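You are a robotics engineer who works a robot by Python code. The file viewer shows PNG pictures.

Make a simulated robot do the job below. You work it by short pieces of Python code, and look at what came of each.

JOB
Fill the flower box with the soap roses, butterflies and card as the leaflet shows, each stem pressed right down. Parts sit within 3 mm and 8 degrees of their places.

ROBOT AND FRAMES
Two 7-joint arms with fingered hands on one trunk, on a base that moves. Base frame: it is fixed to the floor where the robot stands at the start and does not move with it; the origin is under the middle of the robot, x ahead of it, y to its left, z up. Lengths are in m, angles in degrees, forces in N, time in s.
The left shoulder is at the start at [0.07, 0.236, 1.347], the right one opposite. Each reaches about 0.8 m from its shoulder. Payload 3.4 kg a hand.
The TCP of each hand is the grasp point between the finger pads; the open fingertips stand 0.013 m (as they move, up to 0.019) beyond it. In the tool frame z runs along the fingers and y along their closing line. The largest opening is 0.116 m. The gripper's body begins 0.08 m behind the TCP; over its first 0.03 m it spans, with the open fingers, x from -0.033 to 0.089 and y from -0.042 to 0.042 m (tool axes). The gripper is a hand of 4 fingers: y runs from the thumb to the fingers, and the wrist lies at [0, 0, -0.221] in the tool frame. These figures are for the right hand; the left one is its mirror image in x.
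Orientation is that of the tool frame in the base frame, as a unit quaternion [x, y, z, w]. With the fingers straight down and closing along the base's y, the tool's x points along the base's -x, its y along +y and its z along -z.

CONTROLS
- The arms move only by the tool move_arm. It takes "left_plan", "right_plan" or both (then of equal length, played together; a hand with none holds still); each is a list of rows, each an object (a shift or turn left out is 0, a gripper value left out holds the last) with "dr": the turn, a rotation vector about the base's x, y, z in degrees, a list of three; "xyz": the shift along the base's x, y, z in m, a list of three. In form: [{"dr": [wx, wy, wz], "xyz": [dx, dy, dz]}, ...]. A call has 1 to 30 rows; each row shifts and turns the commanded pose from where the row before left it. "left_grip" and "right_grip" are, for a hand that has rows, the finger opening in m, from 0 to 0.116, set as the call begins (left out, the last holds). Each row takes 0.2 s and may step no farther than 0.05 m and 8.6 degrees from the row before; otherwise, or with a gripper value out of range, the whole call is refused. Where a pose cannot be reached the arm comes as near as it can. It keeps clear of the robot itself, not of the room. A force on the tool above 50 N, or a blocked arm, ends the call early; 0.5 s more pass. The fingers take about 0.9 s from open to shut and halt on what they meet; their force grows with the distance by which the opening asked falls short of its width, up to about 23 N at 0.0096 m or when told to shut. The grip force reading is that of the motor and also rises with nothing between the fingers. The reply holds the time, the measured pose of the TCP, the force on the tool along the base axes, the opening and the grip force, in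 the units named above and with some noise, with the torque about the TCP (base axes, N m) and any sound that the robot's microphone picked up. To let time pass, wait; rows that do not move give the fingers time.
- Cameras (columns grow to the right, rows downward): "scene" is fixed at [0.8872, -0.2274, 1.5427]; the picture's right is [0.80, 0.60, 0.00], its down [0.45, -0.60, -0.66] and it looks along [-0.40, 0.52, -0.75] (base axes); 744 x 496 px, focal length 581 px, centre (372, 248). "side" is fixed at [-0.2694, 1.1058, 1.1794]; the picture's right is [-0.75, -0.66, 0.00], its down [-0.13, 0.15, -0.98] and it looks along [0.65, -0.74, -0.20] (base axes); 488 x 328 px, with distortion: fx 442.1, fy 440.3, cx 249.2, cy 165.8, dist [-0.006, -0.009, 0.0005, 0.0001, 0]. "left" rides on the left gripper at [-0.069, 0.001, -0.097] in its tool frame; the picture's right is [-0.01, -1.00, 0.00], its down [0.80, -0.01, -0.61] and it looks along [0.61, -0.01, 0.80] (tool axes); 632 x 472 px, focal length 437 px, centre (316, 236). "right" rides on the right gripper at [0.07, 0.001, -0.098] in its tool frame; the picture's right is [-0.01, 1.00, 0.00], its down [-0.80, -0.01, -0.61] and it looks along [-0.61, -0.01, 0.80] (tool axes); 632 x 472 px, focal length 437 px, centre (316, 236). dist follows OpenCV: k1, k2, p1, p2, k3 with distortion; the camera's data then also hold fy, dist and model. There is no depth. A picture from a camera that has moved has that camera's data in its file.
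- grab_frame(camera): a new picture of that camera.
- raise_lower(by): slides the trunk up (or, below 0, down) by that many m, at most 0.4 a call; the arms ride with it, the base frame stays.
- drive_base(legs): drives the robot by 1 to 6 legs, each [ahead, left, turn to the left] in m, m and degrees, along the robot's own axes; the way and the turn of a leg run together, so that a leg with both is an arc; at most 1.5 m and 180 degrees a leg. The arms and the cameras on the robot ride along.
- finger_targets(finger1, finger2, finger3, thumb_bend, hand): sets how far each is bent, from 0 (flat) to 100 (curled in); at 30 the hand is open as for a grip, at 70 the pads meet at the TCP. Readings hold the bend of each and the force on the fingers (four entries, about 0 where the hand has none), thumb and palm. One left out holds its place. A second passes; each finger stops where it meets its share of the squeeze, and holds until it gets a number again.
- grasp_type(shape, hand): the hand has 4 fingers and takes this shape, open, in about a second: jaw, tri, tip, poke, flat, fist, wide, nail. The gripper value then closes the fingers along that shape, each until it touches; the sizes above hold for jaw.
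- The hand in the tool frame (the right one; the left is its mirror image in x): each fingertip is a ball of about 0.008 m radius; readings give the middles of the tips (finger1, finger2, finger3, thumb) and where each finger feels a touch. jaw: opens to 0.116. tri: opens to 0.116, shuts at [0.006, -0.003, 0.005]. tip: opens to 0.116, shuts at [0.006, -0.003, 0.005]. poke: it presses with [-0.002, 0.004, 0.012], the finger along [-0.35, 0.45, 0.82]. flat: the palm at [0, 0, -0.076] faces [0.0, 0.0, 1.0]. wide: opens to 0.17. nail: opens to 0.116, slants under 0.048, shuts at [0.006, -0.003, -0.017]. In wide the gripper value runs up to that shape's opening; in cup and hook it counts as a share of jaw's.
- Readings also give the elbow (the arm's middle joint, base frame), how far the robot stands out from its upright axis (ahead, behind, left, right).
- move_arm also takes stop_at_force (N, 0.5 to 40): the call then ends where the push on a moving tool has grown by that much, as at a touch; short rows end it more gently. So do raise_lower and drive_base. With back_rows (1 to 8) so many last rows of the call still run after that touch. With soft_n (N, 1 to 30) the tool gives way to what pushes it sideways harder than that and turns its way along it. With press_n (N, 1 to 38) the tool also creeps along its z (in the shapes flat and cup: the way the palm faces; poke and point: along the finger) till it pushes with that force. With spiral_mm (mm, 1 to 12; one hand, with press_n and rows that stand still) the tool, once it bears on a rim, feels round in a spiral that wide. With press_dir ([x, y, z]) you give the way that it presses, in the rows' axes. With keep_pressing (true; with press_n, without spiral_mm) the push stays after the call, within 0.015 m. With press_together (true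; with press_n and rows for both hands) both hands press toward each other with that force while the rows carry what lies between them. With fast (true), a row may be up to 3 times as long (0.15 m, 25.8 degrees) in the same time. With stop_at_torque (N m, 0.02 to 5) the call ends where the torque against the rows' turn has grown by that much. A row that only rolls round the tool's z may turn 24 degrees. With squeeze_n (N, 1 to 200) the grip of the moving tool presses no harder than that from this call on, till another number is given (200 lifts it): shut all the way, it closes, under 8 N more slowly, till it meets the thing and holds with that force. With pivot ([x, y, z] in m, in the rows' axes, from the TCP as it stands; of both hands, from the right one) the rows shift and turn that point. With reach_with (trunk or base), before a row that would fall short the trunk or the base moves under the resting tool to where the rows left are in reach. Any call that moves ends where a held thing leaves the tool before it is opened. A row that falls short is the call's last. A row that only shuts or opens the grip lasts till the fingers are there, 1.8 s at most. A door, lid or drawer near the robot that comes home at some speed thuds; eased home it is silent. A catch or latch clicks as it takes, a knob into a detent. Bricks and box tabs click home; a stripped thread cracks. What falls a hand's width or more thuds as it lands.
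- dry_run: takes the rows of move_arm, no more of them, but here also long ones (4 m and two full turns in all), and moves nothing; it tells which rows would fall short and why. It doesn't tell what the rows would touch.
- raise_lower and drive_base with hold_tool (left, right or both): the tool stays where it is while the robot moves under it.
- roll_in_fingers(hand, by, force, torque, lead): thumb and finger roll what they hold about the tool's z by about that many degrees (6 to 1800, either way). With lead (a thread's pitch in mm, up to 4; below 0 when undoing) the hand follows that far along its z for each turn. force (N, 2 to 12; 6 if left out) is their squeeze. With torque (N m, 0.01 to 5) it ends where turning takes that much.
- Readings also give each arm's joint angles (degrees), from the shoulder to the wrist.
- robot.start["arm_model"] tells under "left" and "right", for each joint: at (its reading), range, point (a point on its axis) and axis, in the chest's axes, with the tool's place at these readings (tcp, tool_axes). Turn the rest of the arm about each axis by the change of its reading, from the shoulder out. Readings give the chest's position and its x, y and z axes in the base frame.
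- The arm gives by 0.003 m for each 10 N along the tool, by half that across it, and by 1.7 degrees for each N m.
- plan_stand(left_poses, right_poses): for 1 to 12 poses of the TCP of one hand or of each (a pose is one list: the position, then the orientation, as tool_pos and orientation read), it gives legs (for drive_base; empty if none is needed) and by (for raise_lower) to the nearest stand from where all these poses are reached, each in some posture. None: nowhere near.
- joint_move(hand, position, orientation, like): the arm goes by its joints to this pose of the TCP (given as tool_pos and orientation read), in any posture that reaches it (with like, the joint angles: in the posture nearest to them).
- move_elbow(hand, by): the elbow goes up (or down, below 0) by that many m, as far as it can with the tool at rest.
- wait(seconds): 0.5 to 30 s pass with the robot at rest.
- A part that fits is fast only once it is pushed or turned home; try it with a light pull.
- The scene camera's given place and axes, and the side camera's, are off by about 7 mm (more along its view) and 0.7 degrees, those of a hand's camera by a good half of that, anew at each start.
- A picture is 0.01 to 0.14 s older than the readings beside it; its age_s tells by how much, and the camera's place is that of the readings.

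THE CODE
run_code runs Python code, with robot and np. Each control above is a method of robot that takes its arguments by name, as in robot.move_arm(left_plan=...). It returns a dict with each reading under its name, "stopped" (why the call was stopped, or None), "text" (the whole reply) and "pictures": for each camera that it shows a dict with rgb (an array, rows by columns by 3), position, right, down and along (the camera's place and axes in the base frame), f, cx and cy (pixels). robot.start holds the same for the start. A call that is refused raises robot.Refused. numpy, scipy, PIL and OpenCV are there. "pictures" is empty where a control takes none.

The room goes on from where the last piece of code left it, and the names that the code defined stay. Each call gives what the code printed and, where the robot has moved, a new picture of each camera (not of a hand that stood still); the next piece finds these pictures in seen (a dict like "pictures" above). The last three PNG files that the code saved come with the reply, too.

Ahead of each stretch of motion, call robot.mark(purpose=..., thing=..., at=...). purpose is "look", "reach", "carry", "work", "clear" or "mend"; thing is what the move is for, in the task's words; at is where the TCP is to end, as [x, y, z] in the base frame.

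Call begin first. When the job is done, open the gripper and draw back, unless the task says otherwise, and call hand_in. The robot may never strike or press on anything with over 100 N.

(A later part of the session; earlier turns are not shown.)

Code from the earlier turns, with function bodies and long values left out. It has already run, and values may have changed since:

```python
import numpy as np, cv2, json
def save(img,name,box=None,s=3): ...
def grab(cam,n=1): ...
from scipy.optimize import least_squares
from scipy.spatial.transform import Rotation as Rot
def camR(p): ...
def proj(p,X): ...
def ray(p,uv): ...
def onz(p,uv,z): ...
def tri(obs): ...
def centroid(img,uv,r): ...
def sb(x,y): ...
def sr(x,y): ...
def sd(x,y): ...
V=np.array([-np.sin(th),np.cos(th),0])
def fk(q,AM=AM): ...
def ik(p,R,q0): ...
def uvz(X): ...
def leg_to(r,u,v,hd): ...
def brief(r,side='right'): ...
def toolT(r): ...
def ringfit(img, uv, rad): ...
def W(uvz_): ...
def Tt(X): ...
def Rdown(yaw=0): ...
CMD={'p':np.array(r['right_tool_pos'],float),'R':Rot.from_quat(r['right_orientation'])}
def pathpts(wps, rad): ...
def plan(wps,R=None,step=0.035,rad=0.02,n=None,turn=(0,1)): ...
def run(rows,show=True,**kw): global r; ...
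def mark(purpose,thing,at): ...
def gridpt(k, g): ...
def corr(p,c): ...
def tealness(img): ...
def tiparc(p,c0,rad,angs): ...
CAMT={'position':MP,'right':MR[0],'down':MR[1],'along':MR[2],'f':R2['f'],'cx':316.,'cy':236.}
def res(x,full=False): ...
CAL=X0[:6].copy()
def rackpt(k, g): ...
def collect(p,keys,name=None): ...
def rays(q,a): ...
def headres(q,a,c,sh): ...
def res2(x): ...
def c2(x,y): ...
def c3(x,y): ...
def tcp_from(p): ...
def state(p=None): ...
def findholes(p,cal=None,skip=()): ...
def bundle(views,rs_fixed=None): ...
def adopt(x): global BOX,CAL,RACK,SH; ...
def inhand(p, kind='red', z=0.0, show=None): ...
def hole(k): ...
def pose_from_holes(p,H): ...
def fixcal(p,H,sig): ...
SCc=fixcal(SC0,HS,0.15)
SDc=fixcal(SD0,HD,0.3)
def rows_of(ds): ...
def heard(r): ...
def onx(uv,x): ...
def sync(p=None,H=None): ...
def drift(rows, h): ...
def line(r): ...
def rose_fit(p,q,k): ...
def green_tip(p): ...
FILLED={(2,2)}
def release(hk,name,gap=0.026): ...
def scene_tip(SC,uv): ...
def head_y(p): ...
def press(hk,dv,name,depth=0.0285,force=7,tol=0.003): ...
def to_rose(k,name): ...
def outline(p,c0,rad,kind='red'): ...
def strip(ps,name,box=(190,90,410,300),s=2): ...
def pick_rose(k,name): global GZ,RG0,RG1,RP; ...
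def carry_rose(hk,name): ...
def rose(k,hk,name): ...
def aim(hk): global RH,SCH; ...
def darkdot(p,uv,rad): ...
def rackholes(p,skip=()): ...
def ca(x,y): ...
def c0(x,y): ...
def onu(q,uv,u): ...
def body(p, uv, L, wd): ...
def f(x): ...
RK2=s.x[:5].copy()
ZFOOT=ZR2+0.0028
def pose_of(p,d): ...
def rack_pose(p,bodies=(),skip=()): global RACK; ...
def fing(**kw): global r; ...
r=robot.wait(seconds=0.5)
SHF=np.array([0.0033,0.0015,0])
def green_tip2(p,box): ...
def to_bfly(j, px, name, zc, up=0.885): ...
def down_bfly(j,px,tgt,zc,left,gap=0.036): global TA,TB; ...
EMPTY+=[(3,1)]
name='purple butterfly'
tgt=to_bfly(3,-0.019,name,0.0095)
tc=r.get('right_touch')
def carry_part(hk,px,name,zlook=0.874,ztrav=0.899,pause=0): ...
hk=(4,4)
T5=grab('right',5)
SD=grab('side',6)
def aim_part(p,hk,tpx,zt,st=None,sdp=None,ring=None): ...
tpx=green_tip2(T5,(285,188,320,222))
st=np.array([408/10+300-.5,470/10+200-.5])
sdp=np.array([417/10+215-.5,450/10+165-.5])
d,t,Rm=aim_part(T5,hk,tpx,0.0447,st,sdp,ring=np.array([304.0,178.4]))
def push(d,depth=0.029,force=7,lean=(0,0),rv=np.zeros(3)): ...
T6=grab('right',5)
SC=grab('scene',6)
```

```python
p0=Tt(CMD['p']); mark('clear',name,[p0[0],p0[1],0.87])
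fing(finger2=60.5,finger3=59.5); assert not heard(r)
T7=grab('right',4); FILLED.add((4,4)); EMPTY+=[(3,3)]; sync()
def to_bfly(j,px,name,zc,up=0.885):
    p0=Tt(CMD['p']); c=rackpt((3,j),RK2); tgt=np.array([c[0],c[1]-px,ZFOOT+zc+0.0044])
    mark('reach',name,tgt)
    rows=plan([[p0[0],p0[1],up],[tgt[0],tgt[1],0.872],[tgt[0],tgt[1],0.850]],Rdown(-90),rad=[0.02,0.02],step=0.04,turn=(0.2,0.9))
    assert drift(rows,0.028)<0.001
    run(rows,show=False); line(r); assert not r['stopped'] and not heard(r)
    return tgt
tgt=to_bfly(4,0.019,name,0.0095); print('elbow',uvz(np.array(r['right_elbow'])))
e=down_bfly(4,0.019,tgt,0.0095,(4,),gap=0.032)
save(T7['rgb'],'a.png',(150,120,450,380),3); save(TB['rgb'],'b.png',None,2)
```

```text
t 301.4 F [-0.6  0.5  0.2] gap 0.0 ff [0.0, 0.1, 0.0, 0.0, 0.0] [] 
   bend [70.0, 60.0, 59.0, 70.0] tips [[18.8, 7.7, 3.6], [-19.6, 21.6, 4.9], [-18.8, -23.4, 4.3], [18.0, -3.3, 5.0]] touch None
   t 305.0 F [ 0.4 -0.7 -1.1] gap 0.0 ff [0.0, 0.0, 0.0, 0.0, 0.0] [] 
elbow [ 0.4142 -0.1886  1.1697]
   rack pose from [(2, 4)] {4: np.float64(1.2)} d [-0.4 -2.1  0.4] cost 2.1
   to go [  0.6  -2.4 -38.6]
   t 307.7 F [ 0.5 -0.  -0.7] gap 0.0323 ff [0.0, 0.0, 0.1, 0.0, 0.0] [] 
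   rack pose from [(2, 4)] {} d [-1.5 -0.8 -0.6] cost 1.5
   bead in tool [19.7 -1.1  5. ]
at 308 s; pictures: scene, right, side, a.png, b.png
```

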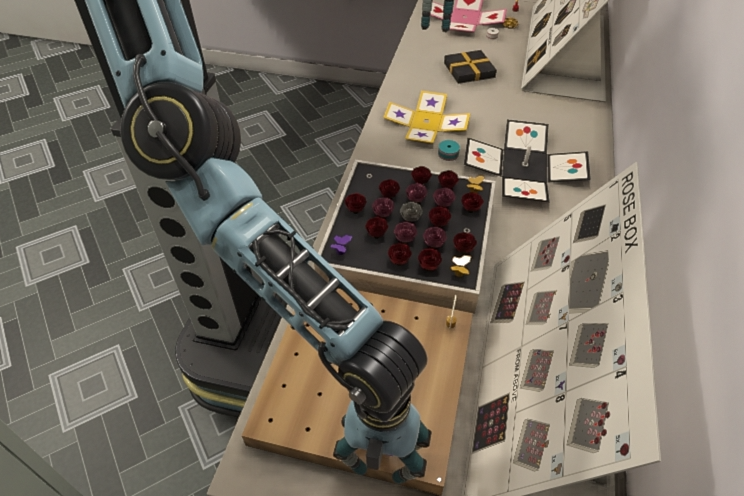

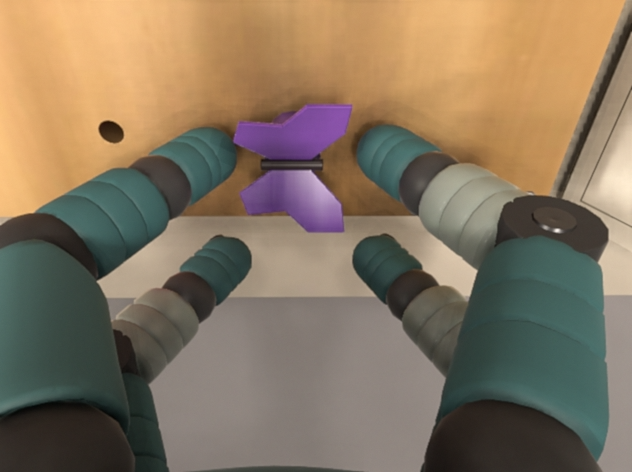

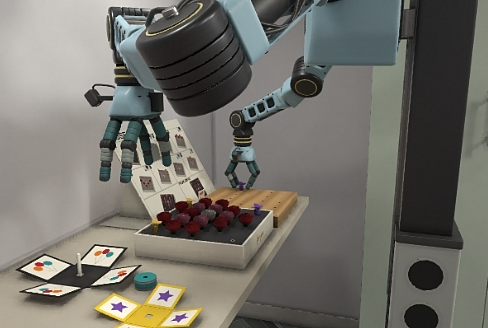

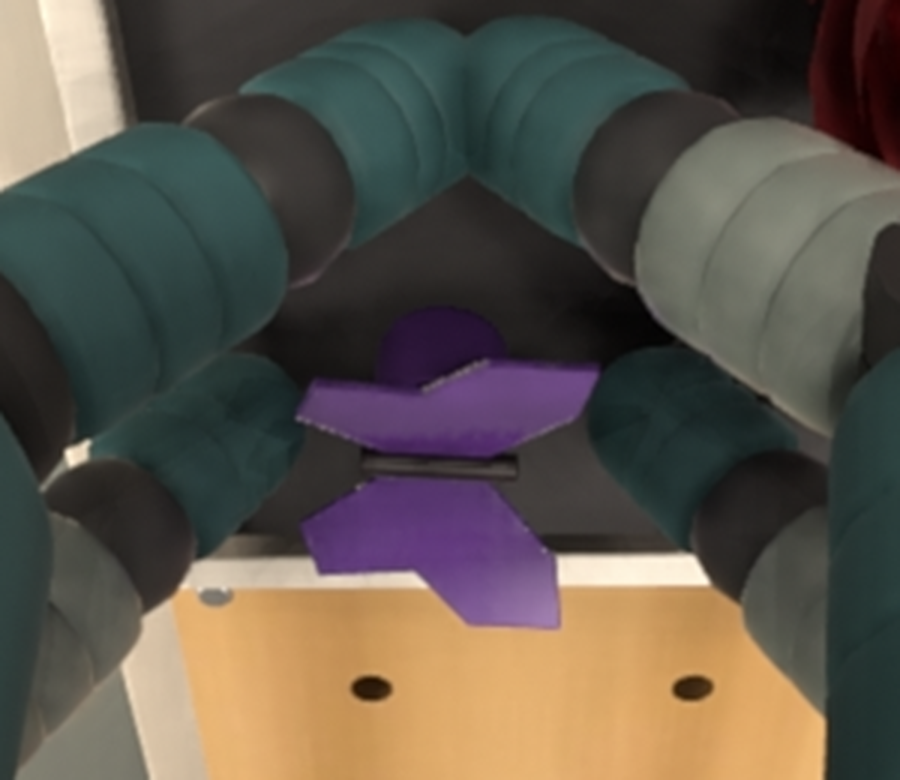

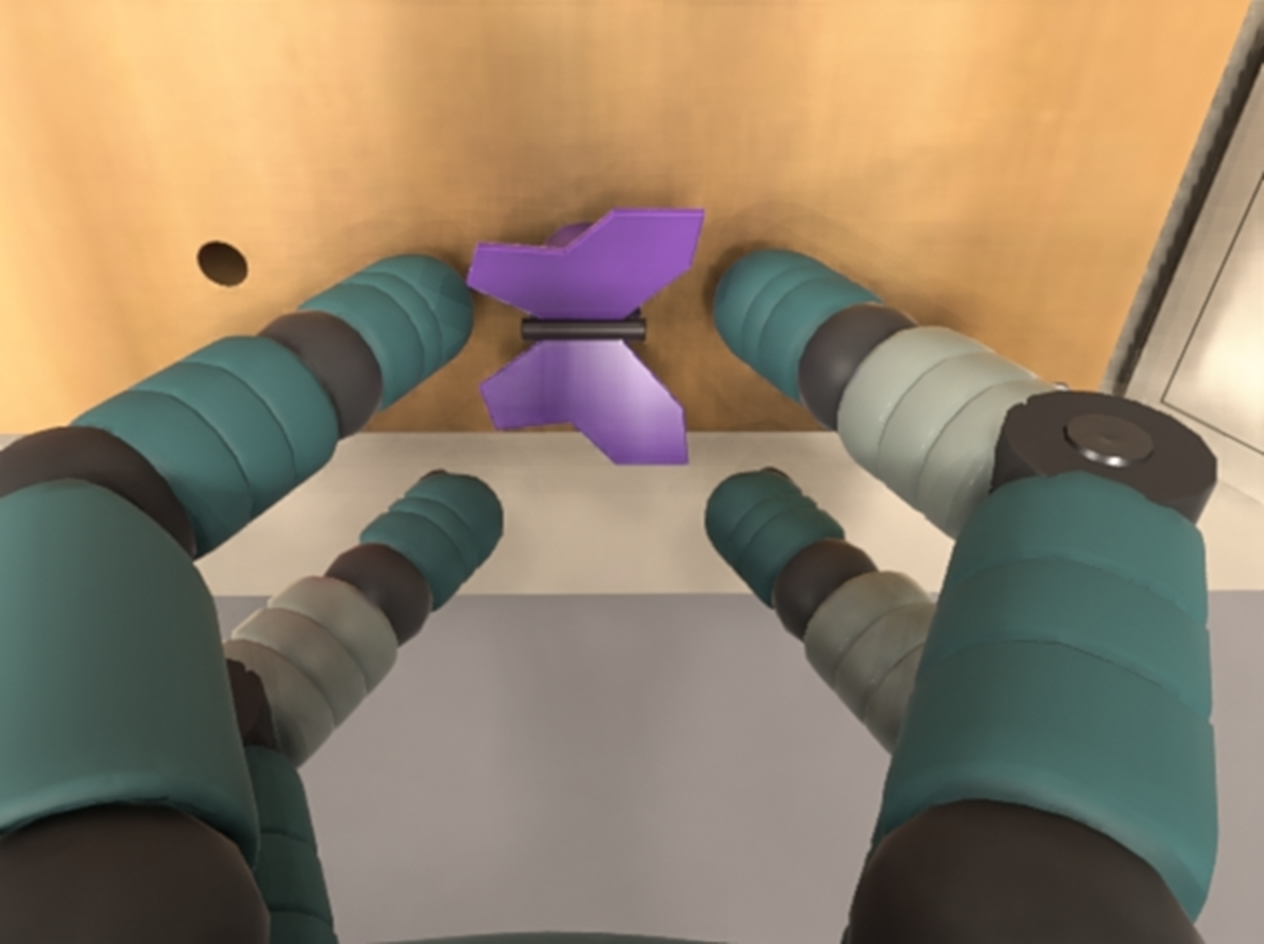

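```python
run([{'xyz':[0,0,0]}],show=False,right_grip=0.0,squeeze_n=10); line(r); tc=r.get('right_touch'); print(r['right_fingertips'],tc)
assert tc and tc[0] is not None and tc[3] is not None
hk=(4,0); carry_part(hk,0.019,name,zlook=0.875)
T5=grab('right',5); save(T5['rgb'],'a.png',(150,30,450,310),4)
SC=grab('scene',6); save(SC['rgb'],'b.png',(330,125,410,205),10)
SD=grab('side',6); save(SD['rgb'],'c.png',(190,185,270,265),10)
```

```text
t 309.1 F [-0.  -0.   0.2] gap 0.0096 ff [0.3, 0.1, 0.1, 0.1, 0.4] [] 
[[0.0185, 0.0141, 0.006], [-0.0192, 0.01, 0.0038], [-0.0187, -0.0065, 0.0047], [0.0188, -0.0151, 0.0038]] None
Traceback (most recent call last):
  File "code62", line 3, in <module>
    assert tc and tc[0] is not None and tc[3] is not None
           ^^^^^^^^^^^^^^^^^^^^^^^^^^^^^^^^^^^^^^^^^^^^^^
AssertionError
at 309 s; pictures: scene, right, side
```

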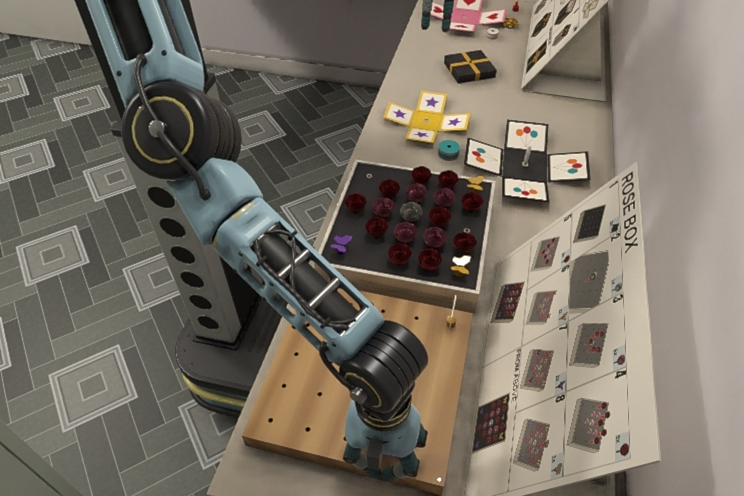

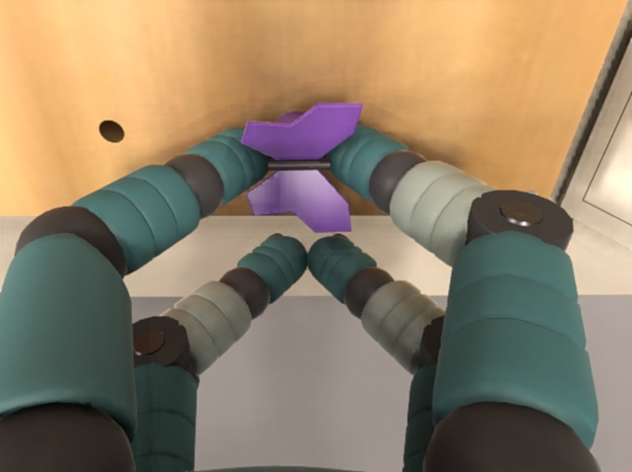

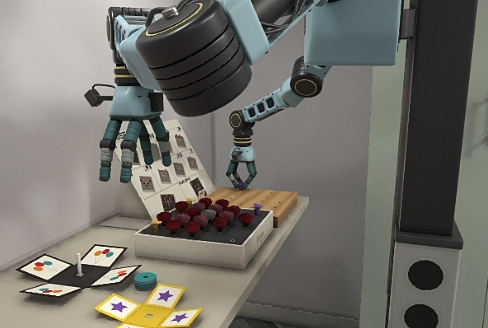

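```python
r=robot.wait(seconds=0.5); line(r); tc=r.get('right_touch'); print(r['right_fingertips'],tc)
assert tc and tc[0] is not None and tc[3] is not None and r['right_finger forces'][0]>1.5
hk=(4,0); carry_part(hk,0.019,name,zlook=0.875)
T5=grab('right',5); save(T5['rgb'],'a.png',(150,30,450,310),4)
SC=grab('scene',6); save(SC['rgb'],'b.png',(330,125,410,205),10)
SD=grab('side',6); save(SD['rgb'],'c.png',(190,185,270,265),10)
```

```text
t 309.6 F [ 0.2 -0.2  0.3] gap 0.008 ff [4.2, 0.1, 0.0, 0.0, 4.2] [] 
[[0.0195, 0.0134, 0.004], [-0.0189, 0.0073, 0.0048], [-0.0189, -0.005, 0.0045], [0.0182, -0.0145, 0.0039]] [[0.0185, 0.0062, 0.0039], None, None, [0.0188, -0.0074, 0.0042]]
   t 314.5 F [ 0.1  0.2 -0.1] gap 0.0076 ff [8.2, 0.0, 0.0, 0.1, 8.3] [] 
    [[0.0186, 0.0133, 0.0044], [-0.0191, 0.0076, 0.004], [-0.0186, -0.0036, 0.0052], [0.019, -0.0134, 0.004]] [[0.0191, 0.008, 0.0039], None, None, [0.0187, -0.0068, 0.0039]]
at 314 s; pictures: scene, right, side, a.png, b.png, c.png
```

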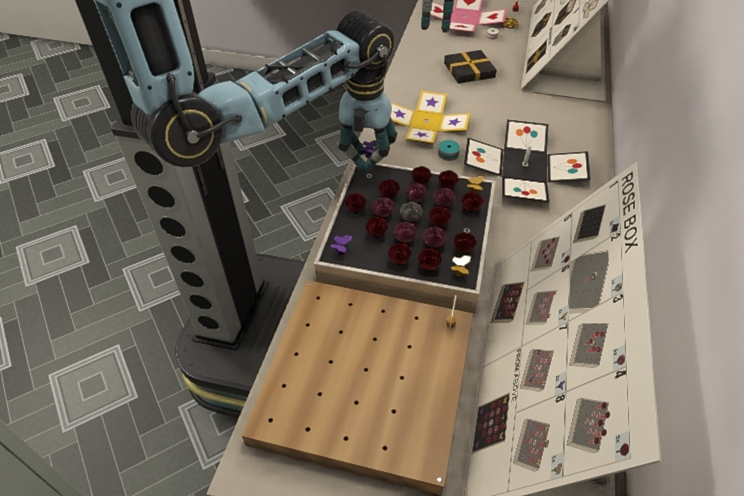

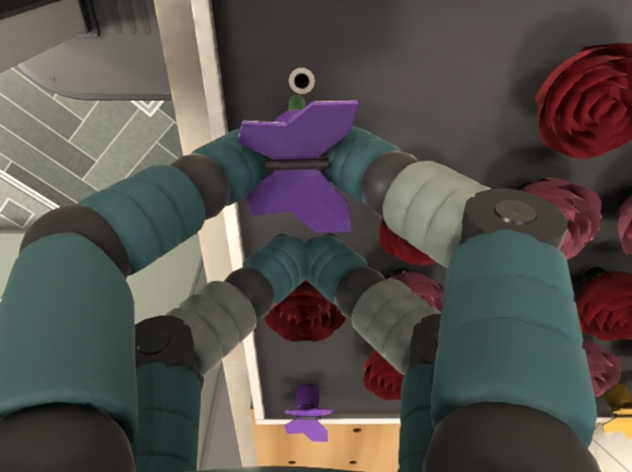

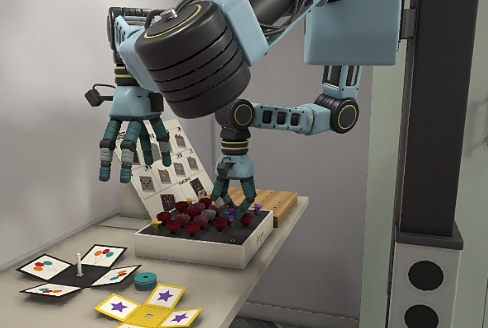

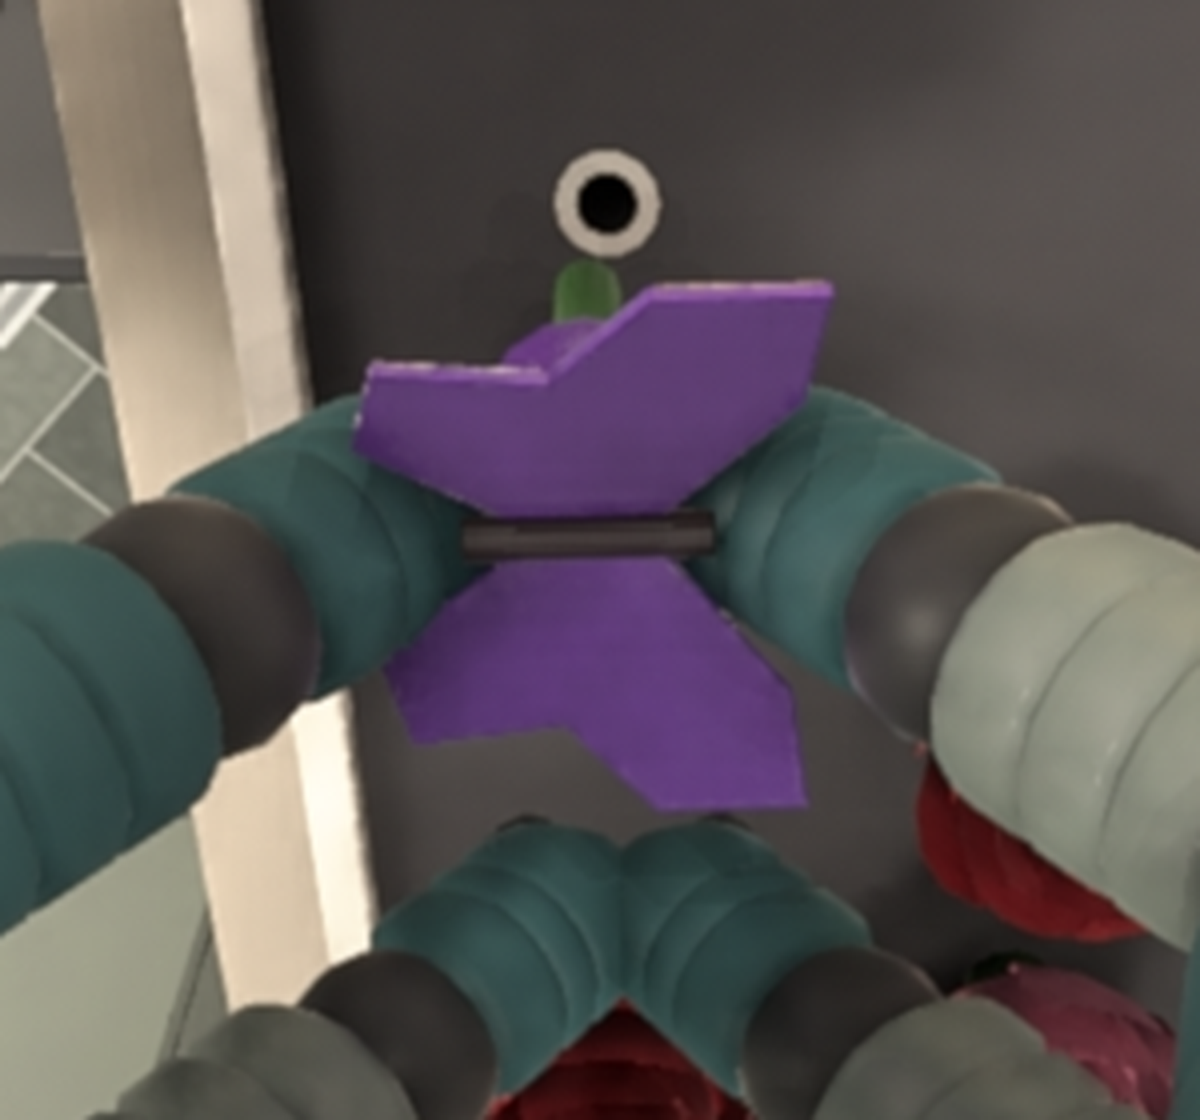

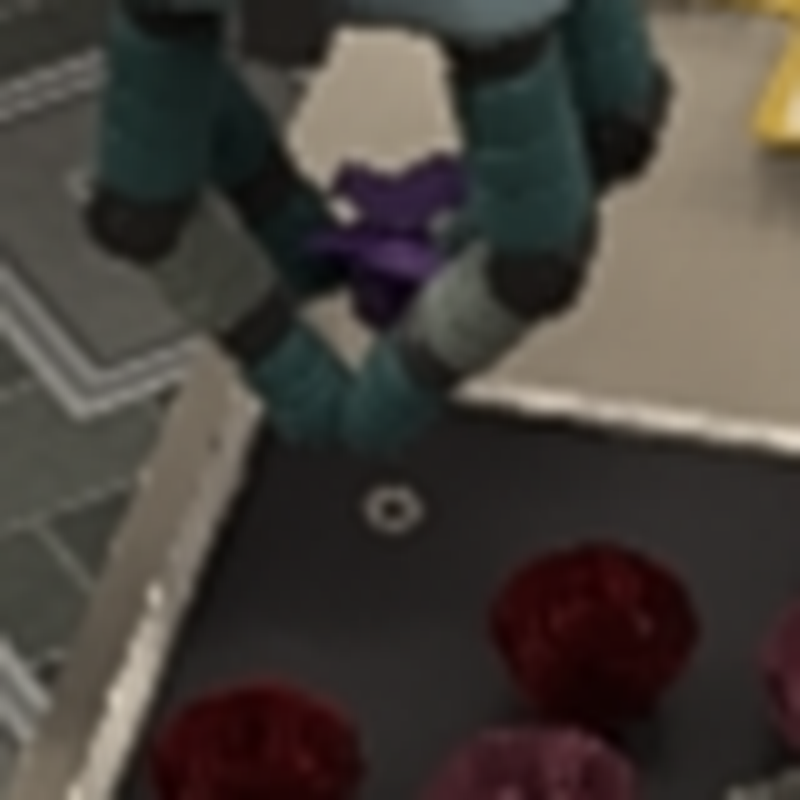

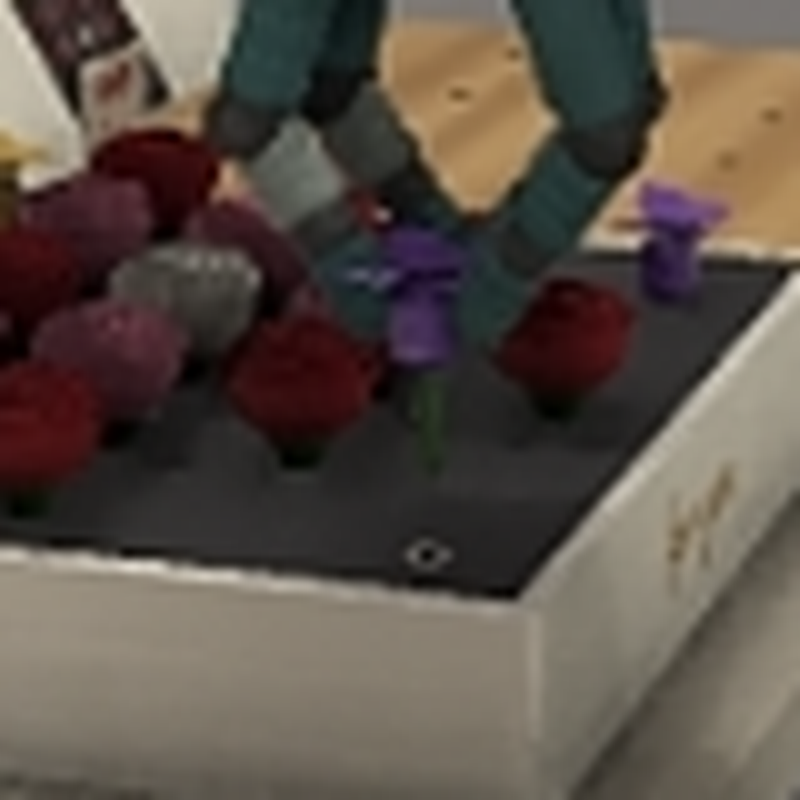

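```python
tpx=green_tip2(T5,(280,88,320,112)); print(tpx)
sdp=np.array([435/10+190-.5,474/10+185-.5])
d,t,Rm=aim_part(T5,hk,tpx+[0,0.8],0.0449,None,sdp)
assert np.linalg.norm(d[:2])<0.004
pc=np.array([0.0189,0.0001,0.0042]); a=Tt(Rm@(t-pc)); a=a/abs(a[2]); print(a)
mark('work',name+' (press the stem down)',Tt(CMD['p'])+d-[0,0,0.029])
push(d+[-0.0003,0,0],lean=tuple(a[:2]*0.026))
T6=grab('right',5); save(T6['rgb'],'a.png',(150,30,450,290),4)
```

```text
[295.82123587  94.45      ]
   ring [301.3  80.3] shift [-2.9 -0.9  0.5] tip in hand [21.  -1.5 44.3] to go [  1.5  -0.7 -17.9] res [ 0.1 -0.   0.1  0.2  0.5 -0.6 -0.9  1. ] tilt/yaw [0.1 0.1 0.4]
[-0.04120088  0.0539356  -1.        ]
t 317.6 uvz [0.5211 0.2148 0.8285] rot [  0.07   0.28 -89.56] F(uvz) [-1.8 -1.7 -0.2] T [0.01, 0.0, 0.05] gap 0.0076 grip 10.0 ff [8.1, 0.0, 0.0, 0.1, 10.2, 0.1] stop stopped in row 13 (right hand): the force on the tool changed by as much as was asked; the commanded pose now lies on the row's line, as far along as the tool got
   >> right joints allow a turn about the tool's z of: [90.0, -290.0]
   >> heard: snap
   >> stopped in row 13 (right hand): the force on the tool changed by as much as was asked; the commanded pose now lies on the row's line, as far along as the tool got
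   cmd [0.5211 0.2148 0.8285] elbow [ 0.34 -0.04  1.08] q [2.0, 12.5, -51.5, 98.0, 10.6, -88.8, 51.2]
   t 317.6 F [-1.8 -1.7 -0.2] gap 0.0076 ff [8.1, 0.0, 0.0, 0.1, 10.2] ['heard: snap'] stopped in row 13 (right hand): the force on the tool change
[[0.019, 0.0122, 0.004], [-0.0191, 0.0076, 0.004], [-0.0186, -0.0036, 0.0052], [0.019, -0.0134, 0.004]] [[0.0185, 0.0072, 0.0041], None, None, [0.0193, -0.0081, 0.0035]]
at 318 s; pictures: scene, right, side, a.png
```

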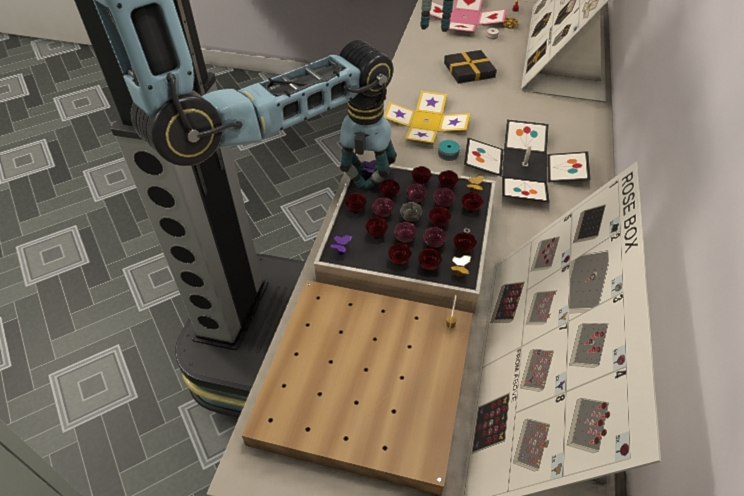

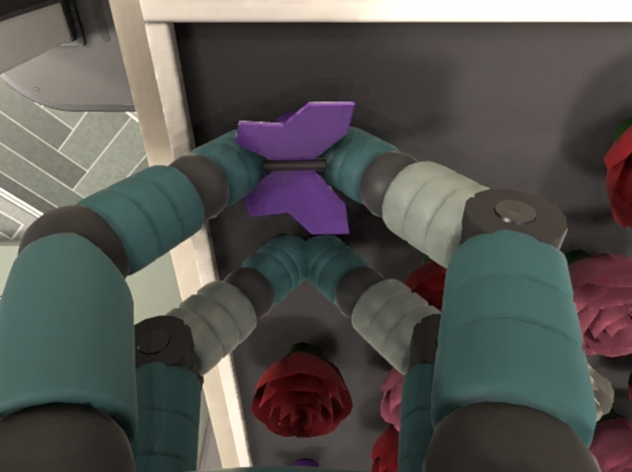

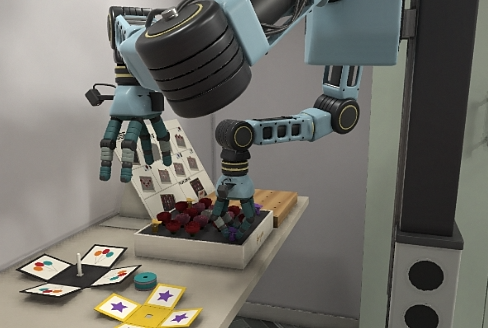

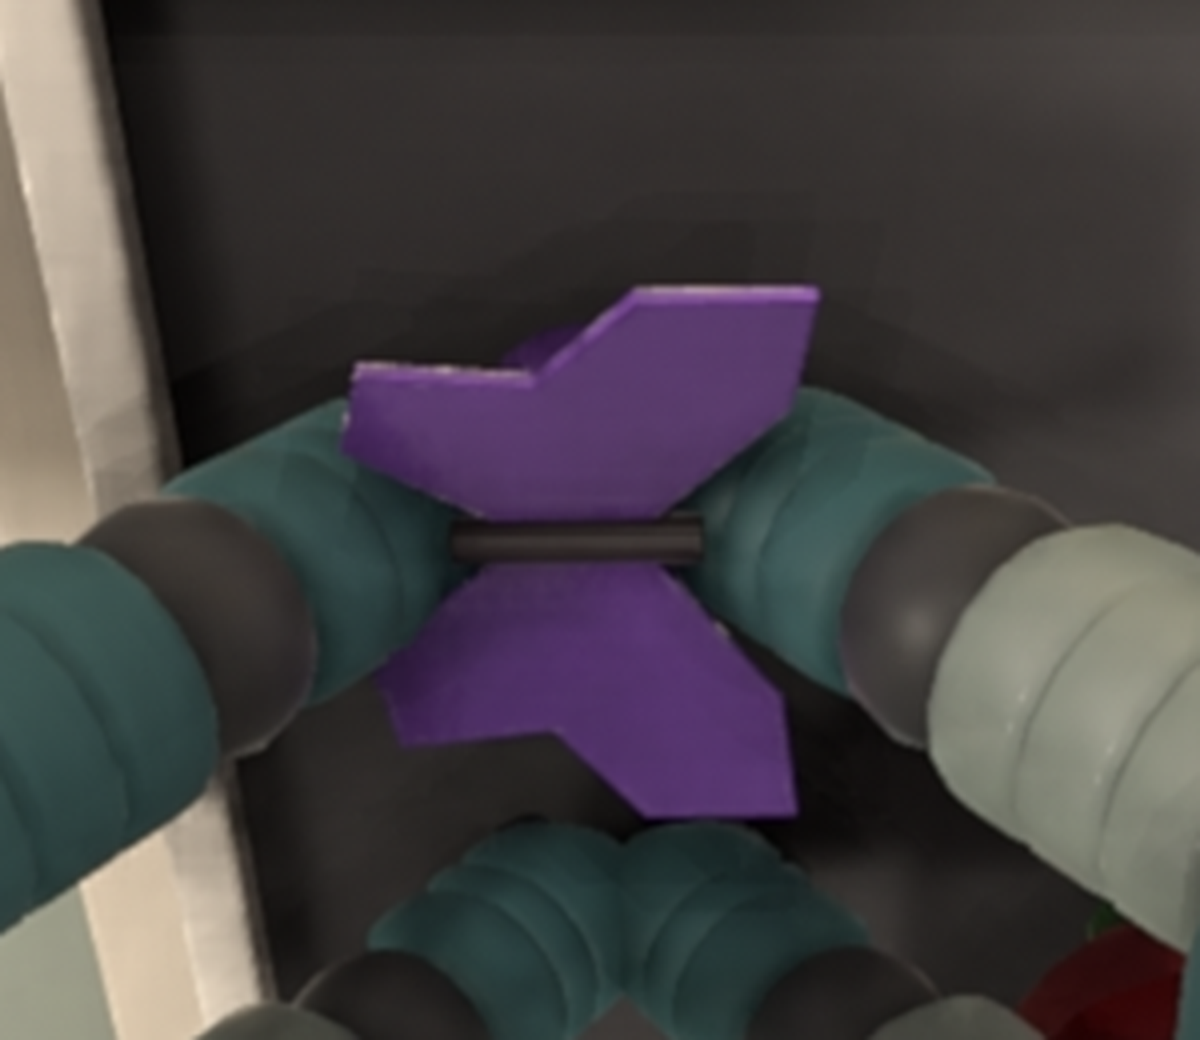

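```python
p0=Tt(CMD['p']); mark('clear',name,[p0[0],p0[1],0.87])
fing(finger1=60,thumb_bend=59.5); assert not heard(r)
T7=grab('right',4); FILLED.add((4,0)); EMPTY+=[(3,4)]; sync(); p0=Tt(CMD['p'])
name='card'; c=rackpt((4,0),RK2); tgt=np.array([c[0],c[1]+0.019,0.8355+0.0044]); print(tgt)
mark('reach',name,tgt)
rows=plan([[p0[0],p0[1],0.888],[tgt[0],tgt[1],0.882],[tgt[0],tgt[1],0.869]],Rdown(-90),rad=[0.02,0.013],step=0.04,turn=(0.2,0.9))
assert drift(rows,0.028)<0.001
run(rows,show=False); line(r); assert not r['stopped'] and not heard(r)
TA=grab('right',5); q,P,Rm,Bd=rack_pose(TA); print(uvz(P))
save(T7['rgb'],'a.png',(150,30,450,290),3); save(TA['rgb'],'b.png',None,2); save(TA['rgb'],'c.png',(230,130,380,300),6)
```

```text
t 319.3 F [-0.3 -0.4  0.4] gap 0.0309 ff [0.0, 0.1, 0.1, 0.0, 0.1] [] 
   bend [60.0, 71.0, 72.0, 59.0] tips [[19.1, 22.8, 4.0], [-19.1, 7.6, 4.0], [-18.6, -3.6, 5.2], [18.1, -23.1, 3.7]] touch None
[ 0.72044311 -0.02921586  0.8399    ]
   t 323.0 F [-0.3  0.9  0.2] gap 0.0308 ff [0.0, 0.1, 0.1, 0.0, 0.0] [] 
   rack pose from [(2, 0), (3, 1), (3, 3), (3, 4)] {} d [-0.2 -1.2  0. ] cost 1.3
[ 0.7188 -0.0277  0.8693]
at 323 s; pictures: scene, right, side, a.png, b.png, c.png
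```

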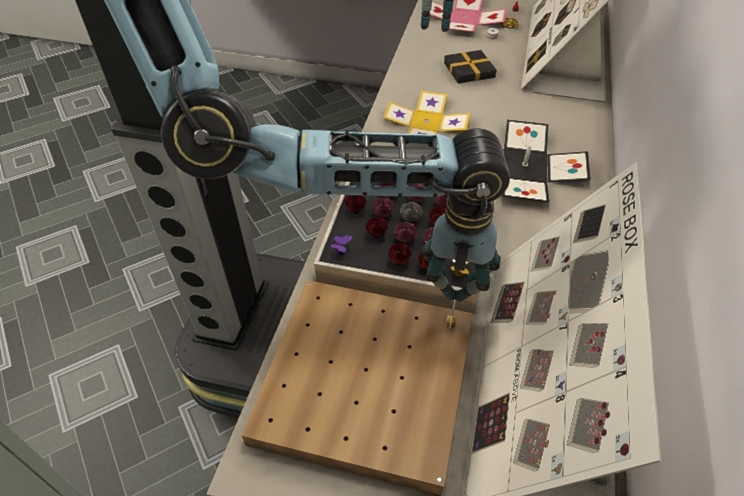

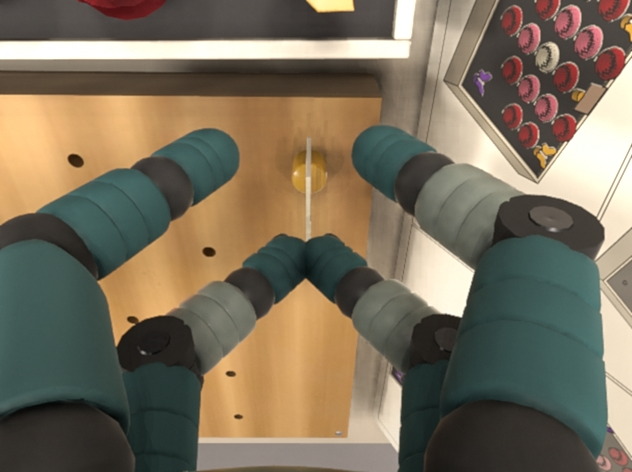

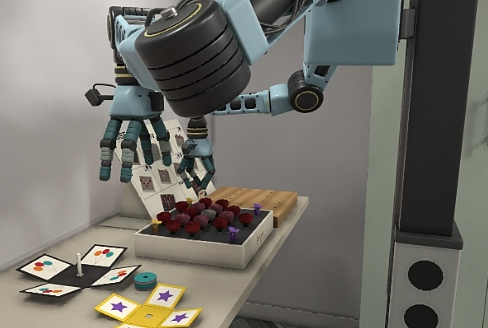

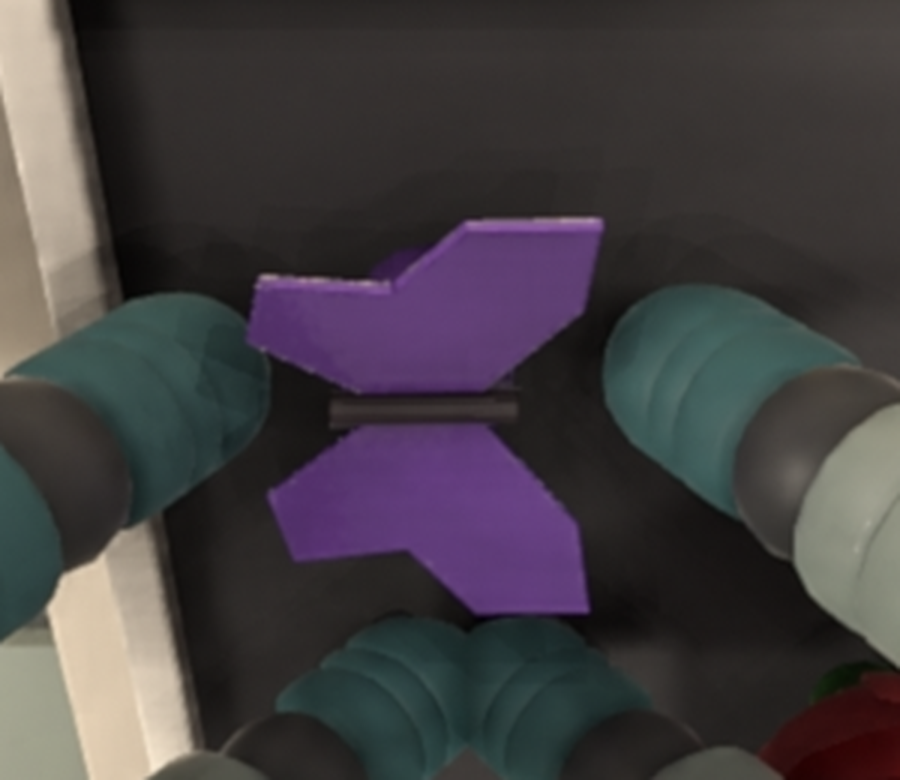

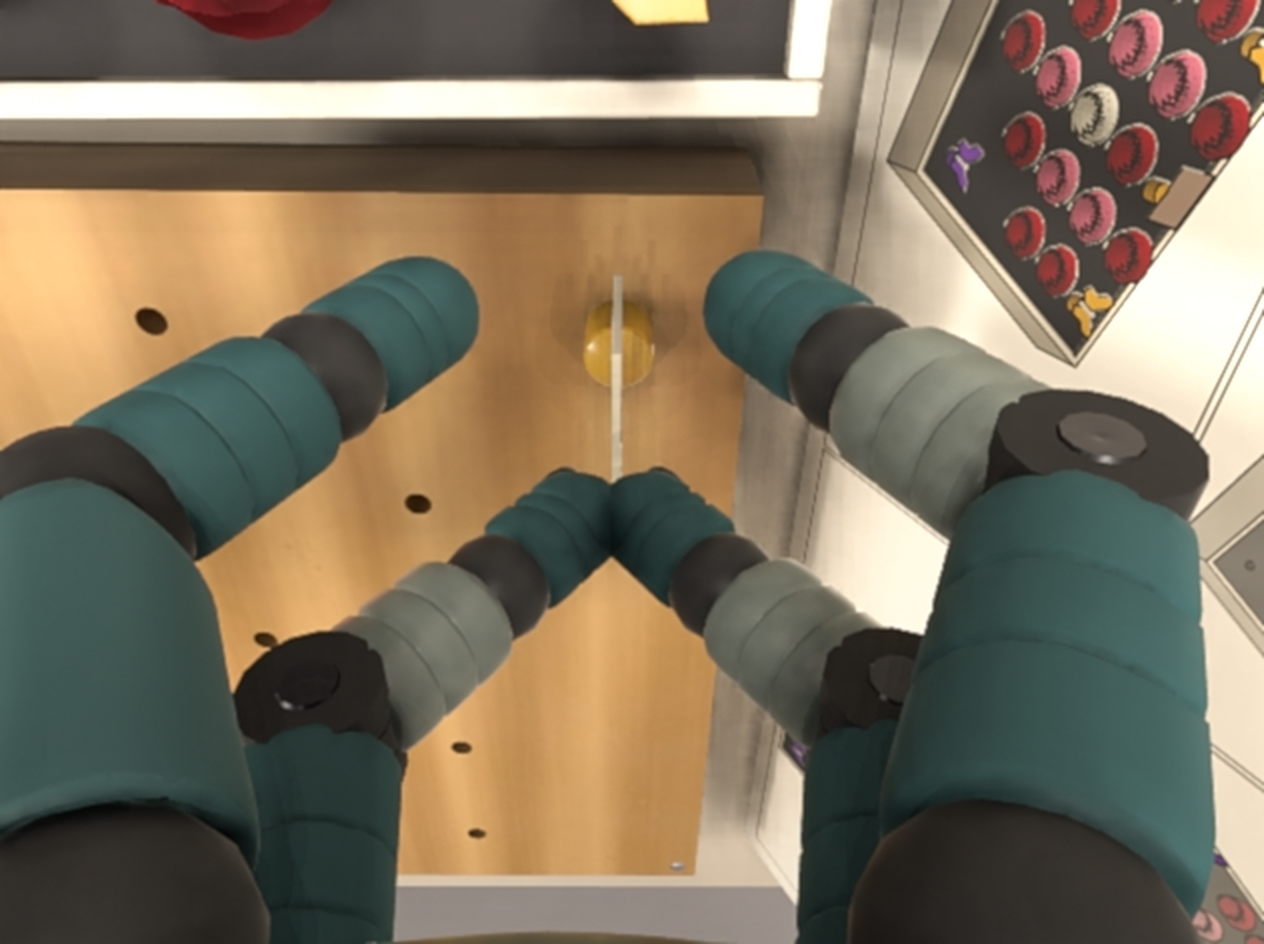

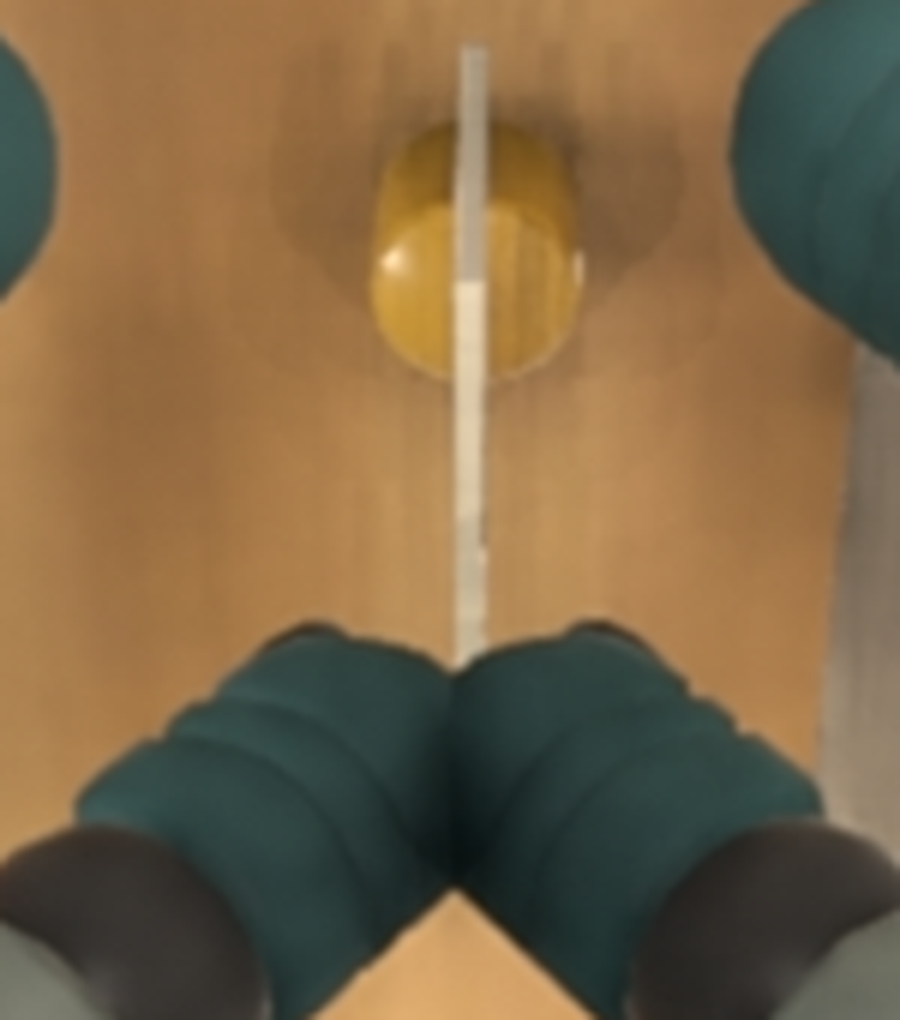

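```python
bead=Tt(onz(q,(309,178.2),ZFOOT+0.014)); print('bead top',bead.round(4),'grid',c.round(4))
def onv(q,uv,v):
    d=ray(q,uv); return Tt(q['position']+d*(v-q['position']@V)/(d@V))
print('corners',onv(q,(307.8,176.3),bead[1]+0.02).round(4),onv(q,(308.6,137),bead[1]+0.02).round(4))
CMD['p']=P.copy(); tgt=np.array([bead[0]-0.0003,(bead[1]+c[1])/2+0.019,0.8355+0.0044]); d=tgt-Tt(P); print((d*1000).round(1))
run(rows_of([[d[0]*.5,d[1]*.5,d[2]*.08],[d[0]*.5,d[1]*.5,d[2]*.17],[0,0,d[2]*.28],[0,0,d[2]*.3],[0,0,d[2]*.17]]),show=False,right_grip=0.024,squeeze_n=24); line(r)
assert max(r['right_finger forces'])<1
TB=grab('right',4)
fing(finger2=80,finger3=80)
TC=grab('right',4); strip([TB,TC],'a.png',(220,160,390,360),4.5)
```

```text
bead top [ 0.7207 -0.0469  0.8105] grid [ 0.7204 -0.0482]
corners [ 0.721  -0.0269  0.8443] [ 0.7208 -0.0269  0.8136]
[  1.7  -0.9 -29.4]
   t 324.5 F [-0.5  0.3  0.1] gap 0.0261 ff [0.0, 0.0, 0.0, 0.0, 0.1] [] 
   t 325.3 F [0.1 0.4 0.1] gap 0.026 ff [0.0, 7.8, 7.8, 0.1, 0.1] [] 
   bend [61.0, 72.0, 72.0, 61.0] tips [[18.9, 21.0, 3.9], [-18.7, 5.7, 0.1], [-19.1, -6.6, -0.5], [18.1, -20.4, 3.8]] touch [None, [-0.0196, 0.0008, 0.0003], [-0.0185, -0.0011, 0.0008], None]
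at 325 s; pictures: scene, right, side, a.png
```

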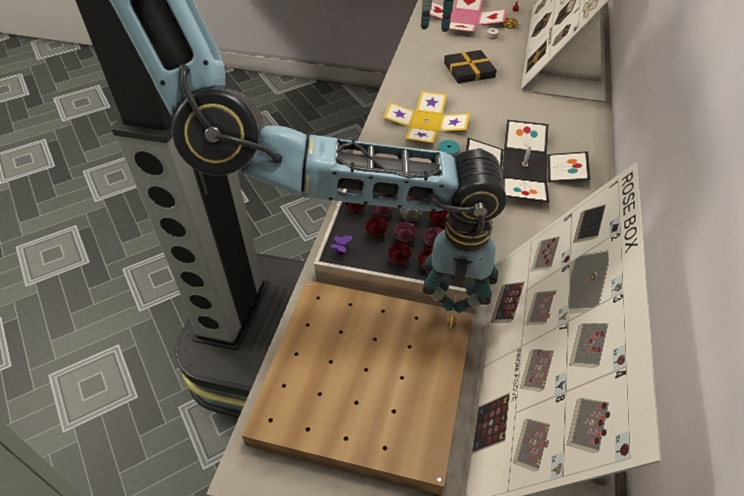

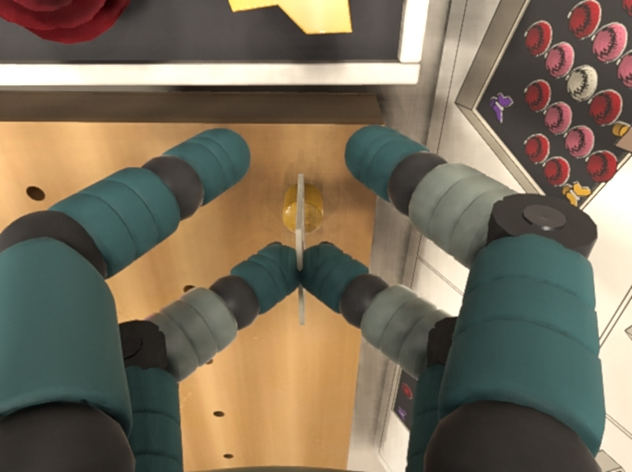

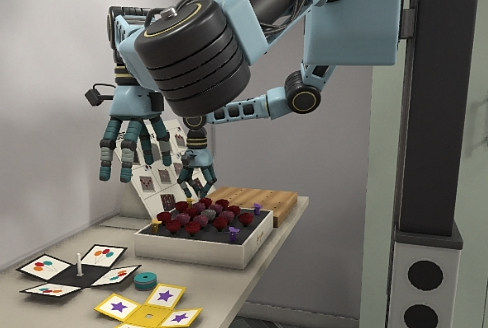

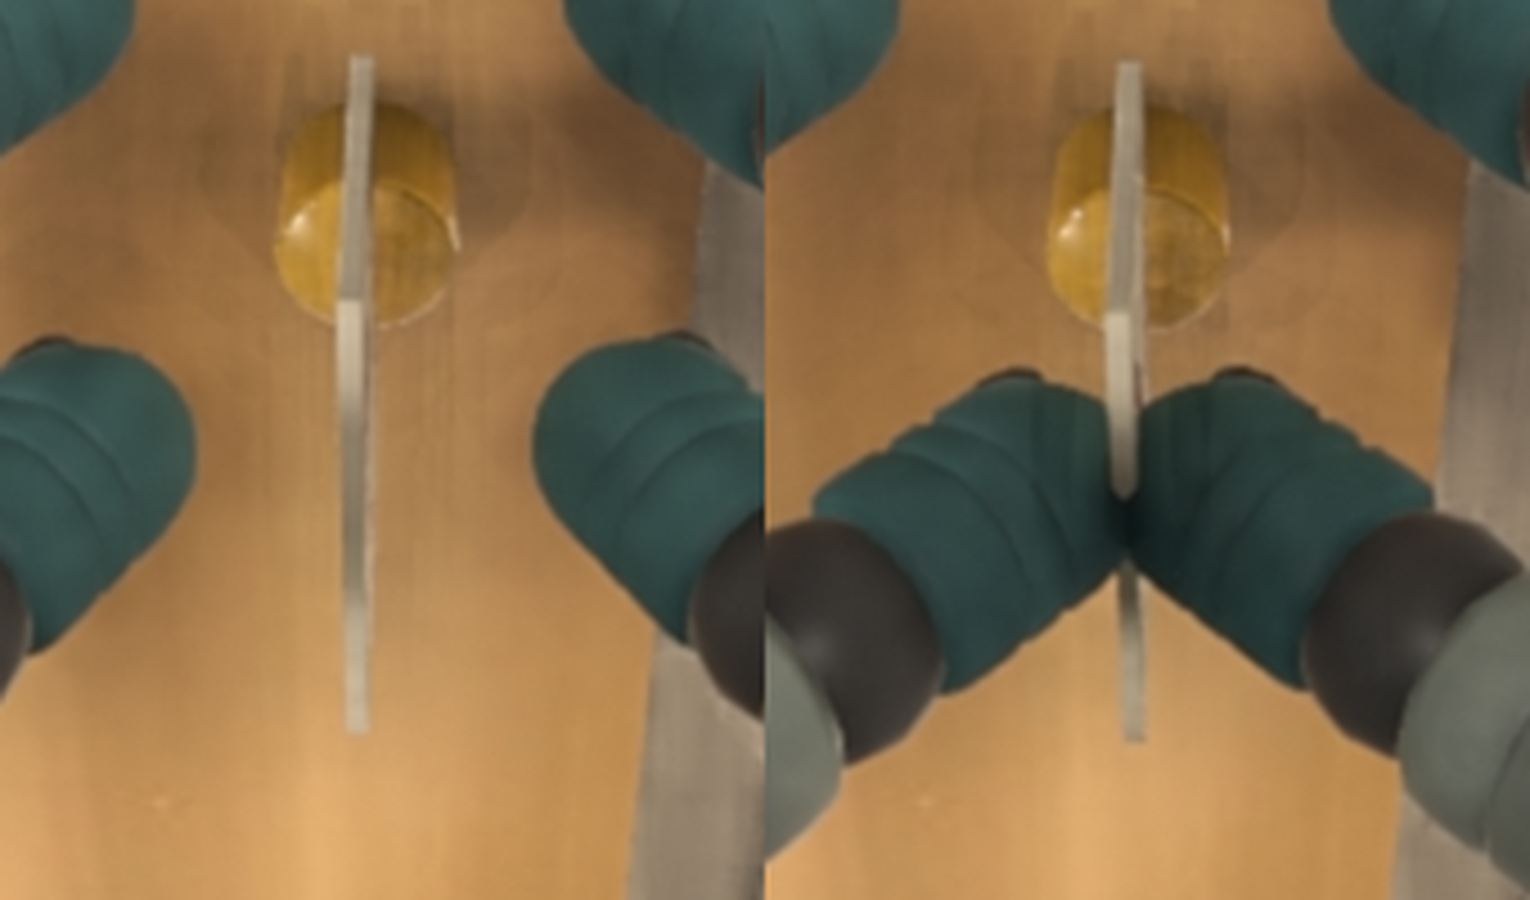

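```python
hk=(0,2); p0=Tt(CMD['p']); h=hole(hk)+SHF; tg=[h[0],h[1]+0.019]
rows=plan([[p0[0],p0[1],0.925],[*tg,0.925],[*tg,0.904]],rad=[0.045,0.021],step=0.035); assert drift(rows,0.034)<0.001
mark('carry',name,[*tg,0.858]); run(rows,show=False); line(r); print('   ',r['right_fingertips'],r.get('right_touch'))
T5=grab('right',5); save(T5['rgb'],'a.png',(200,80,400,340),5)
SC=grab('scene',6); save(SC['rgb'],'b.png',(430,170,510,250),10)
SD=grab('side',6); save(SD['rgb'],'c.png',(140,160,220,240),10)
```

```text
t 328.0 F [-0.5  1.1 -0.3] gap 0.026 ff [0.0, 7.7, 7.7, 0.0, 0.0] [] 
    [[0.0189, 0.021, 0.0039], [-0.0187, 0.0057, 0.0001], [-0.0191, -0.0066, -0.0005], [0.0181, -0.0204, 0.0038]] [None, [-0.0191, 0.0014, -0.0006], [-0.0189, -0.0014, 0.0006], None]
at 328 s; pictures: scene, right, side, a.png, b.png, c.png
```

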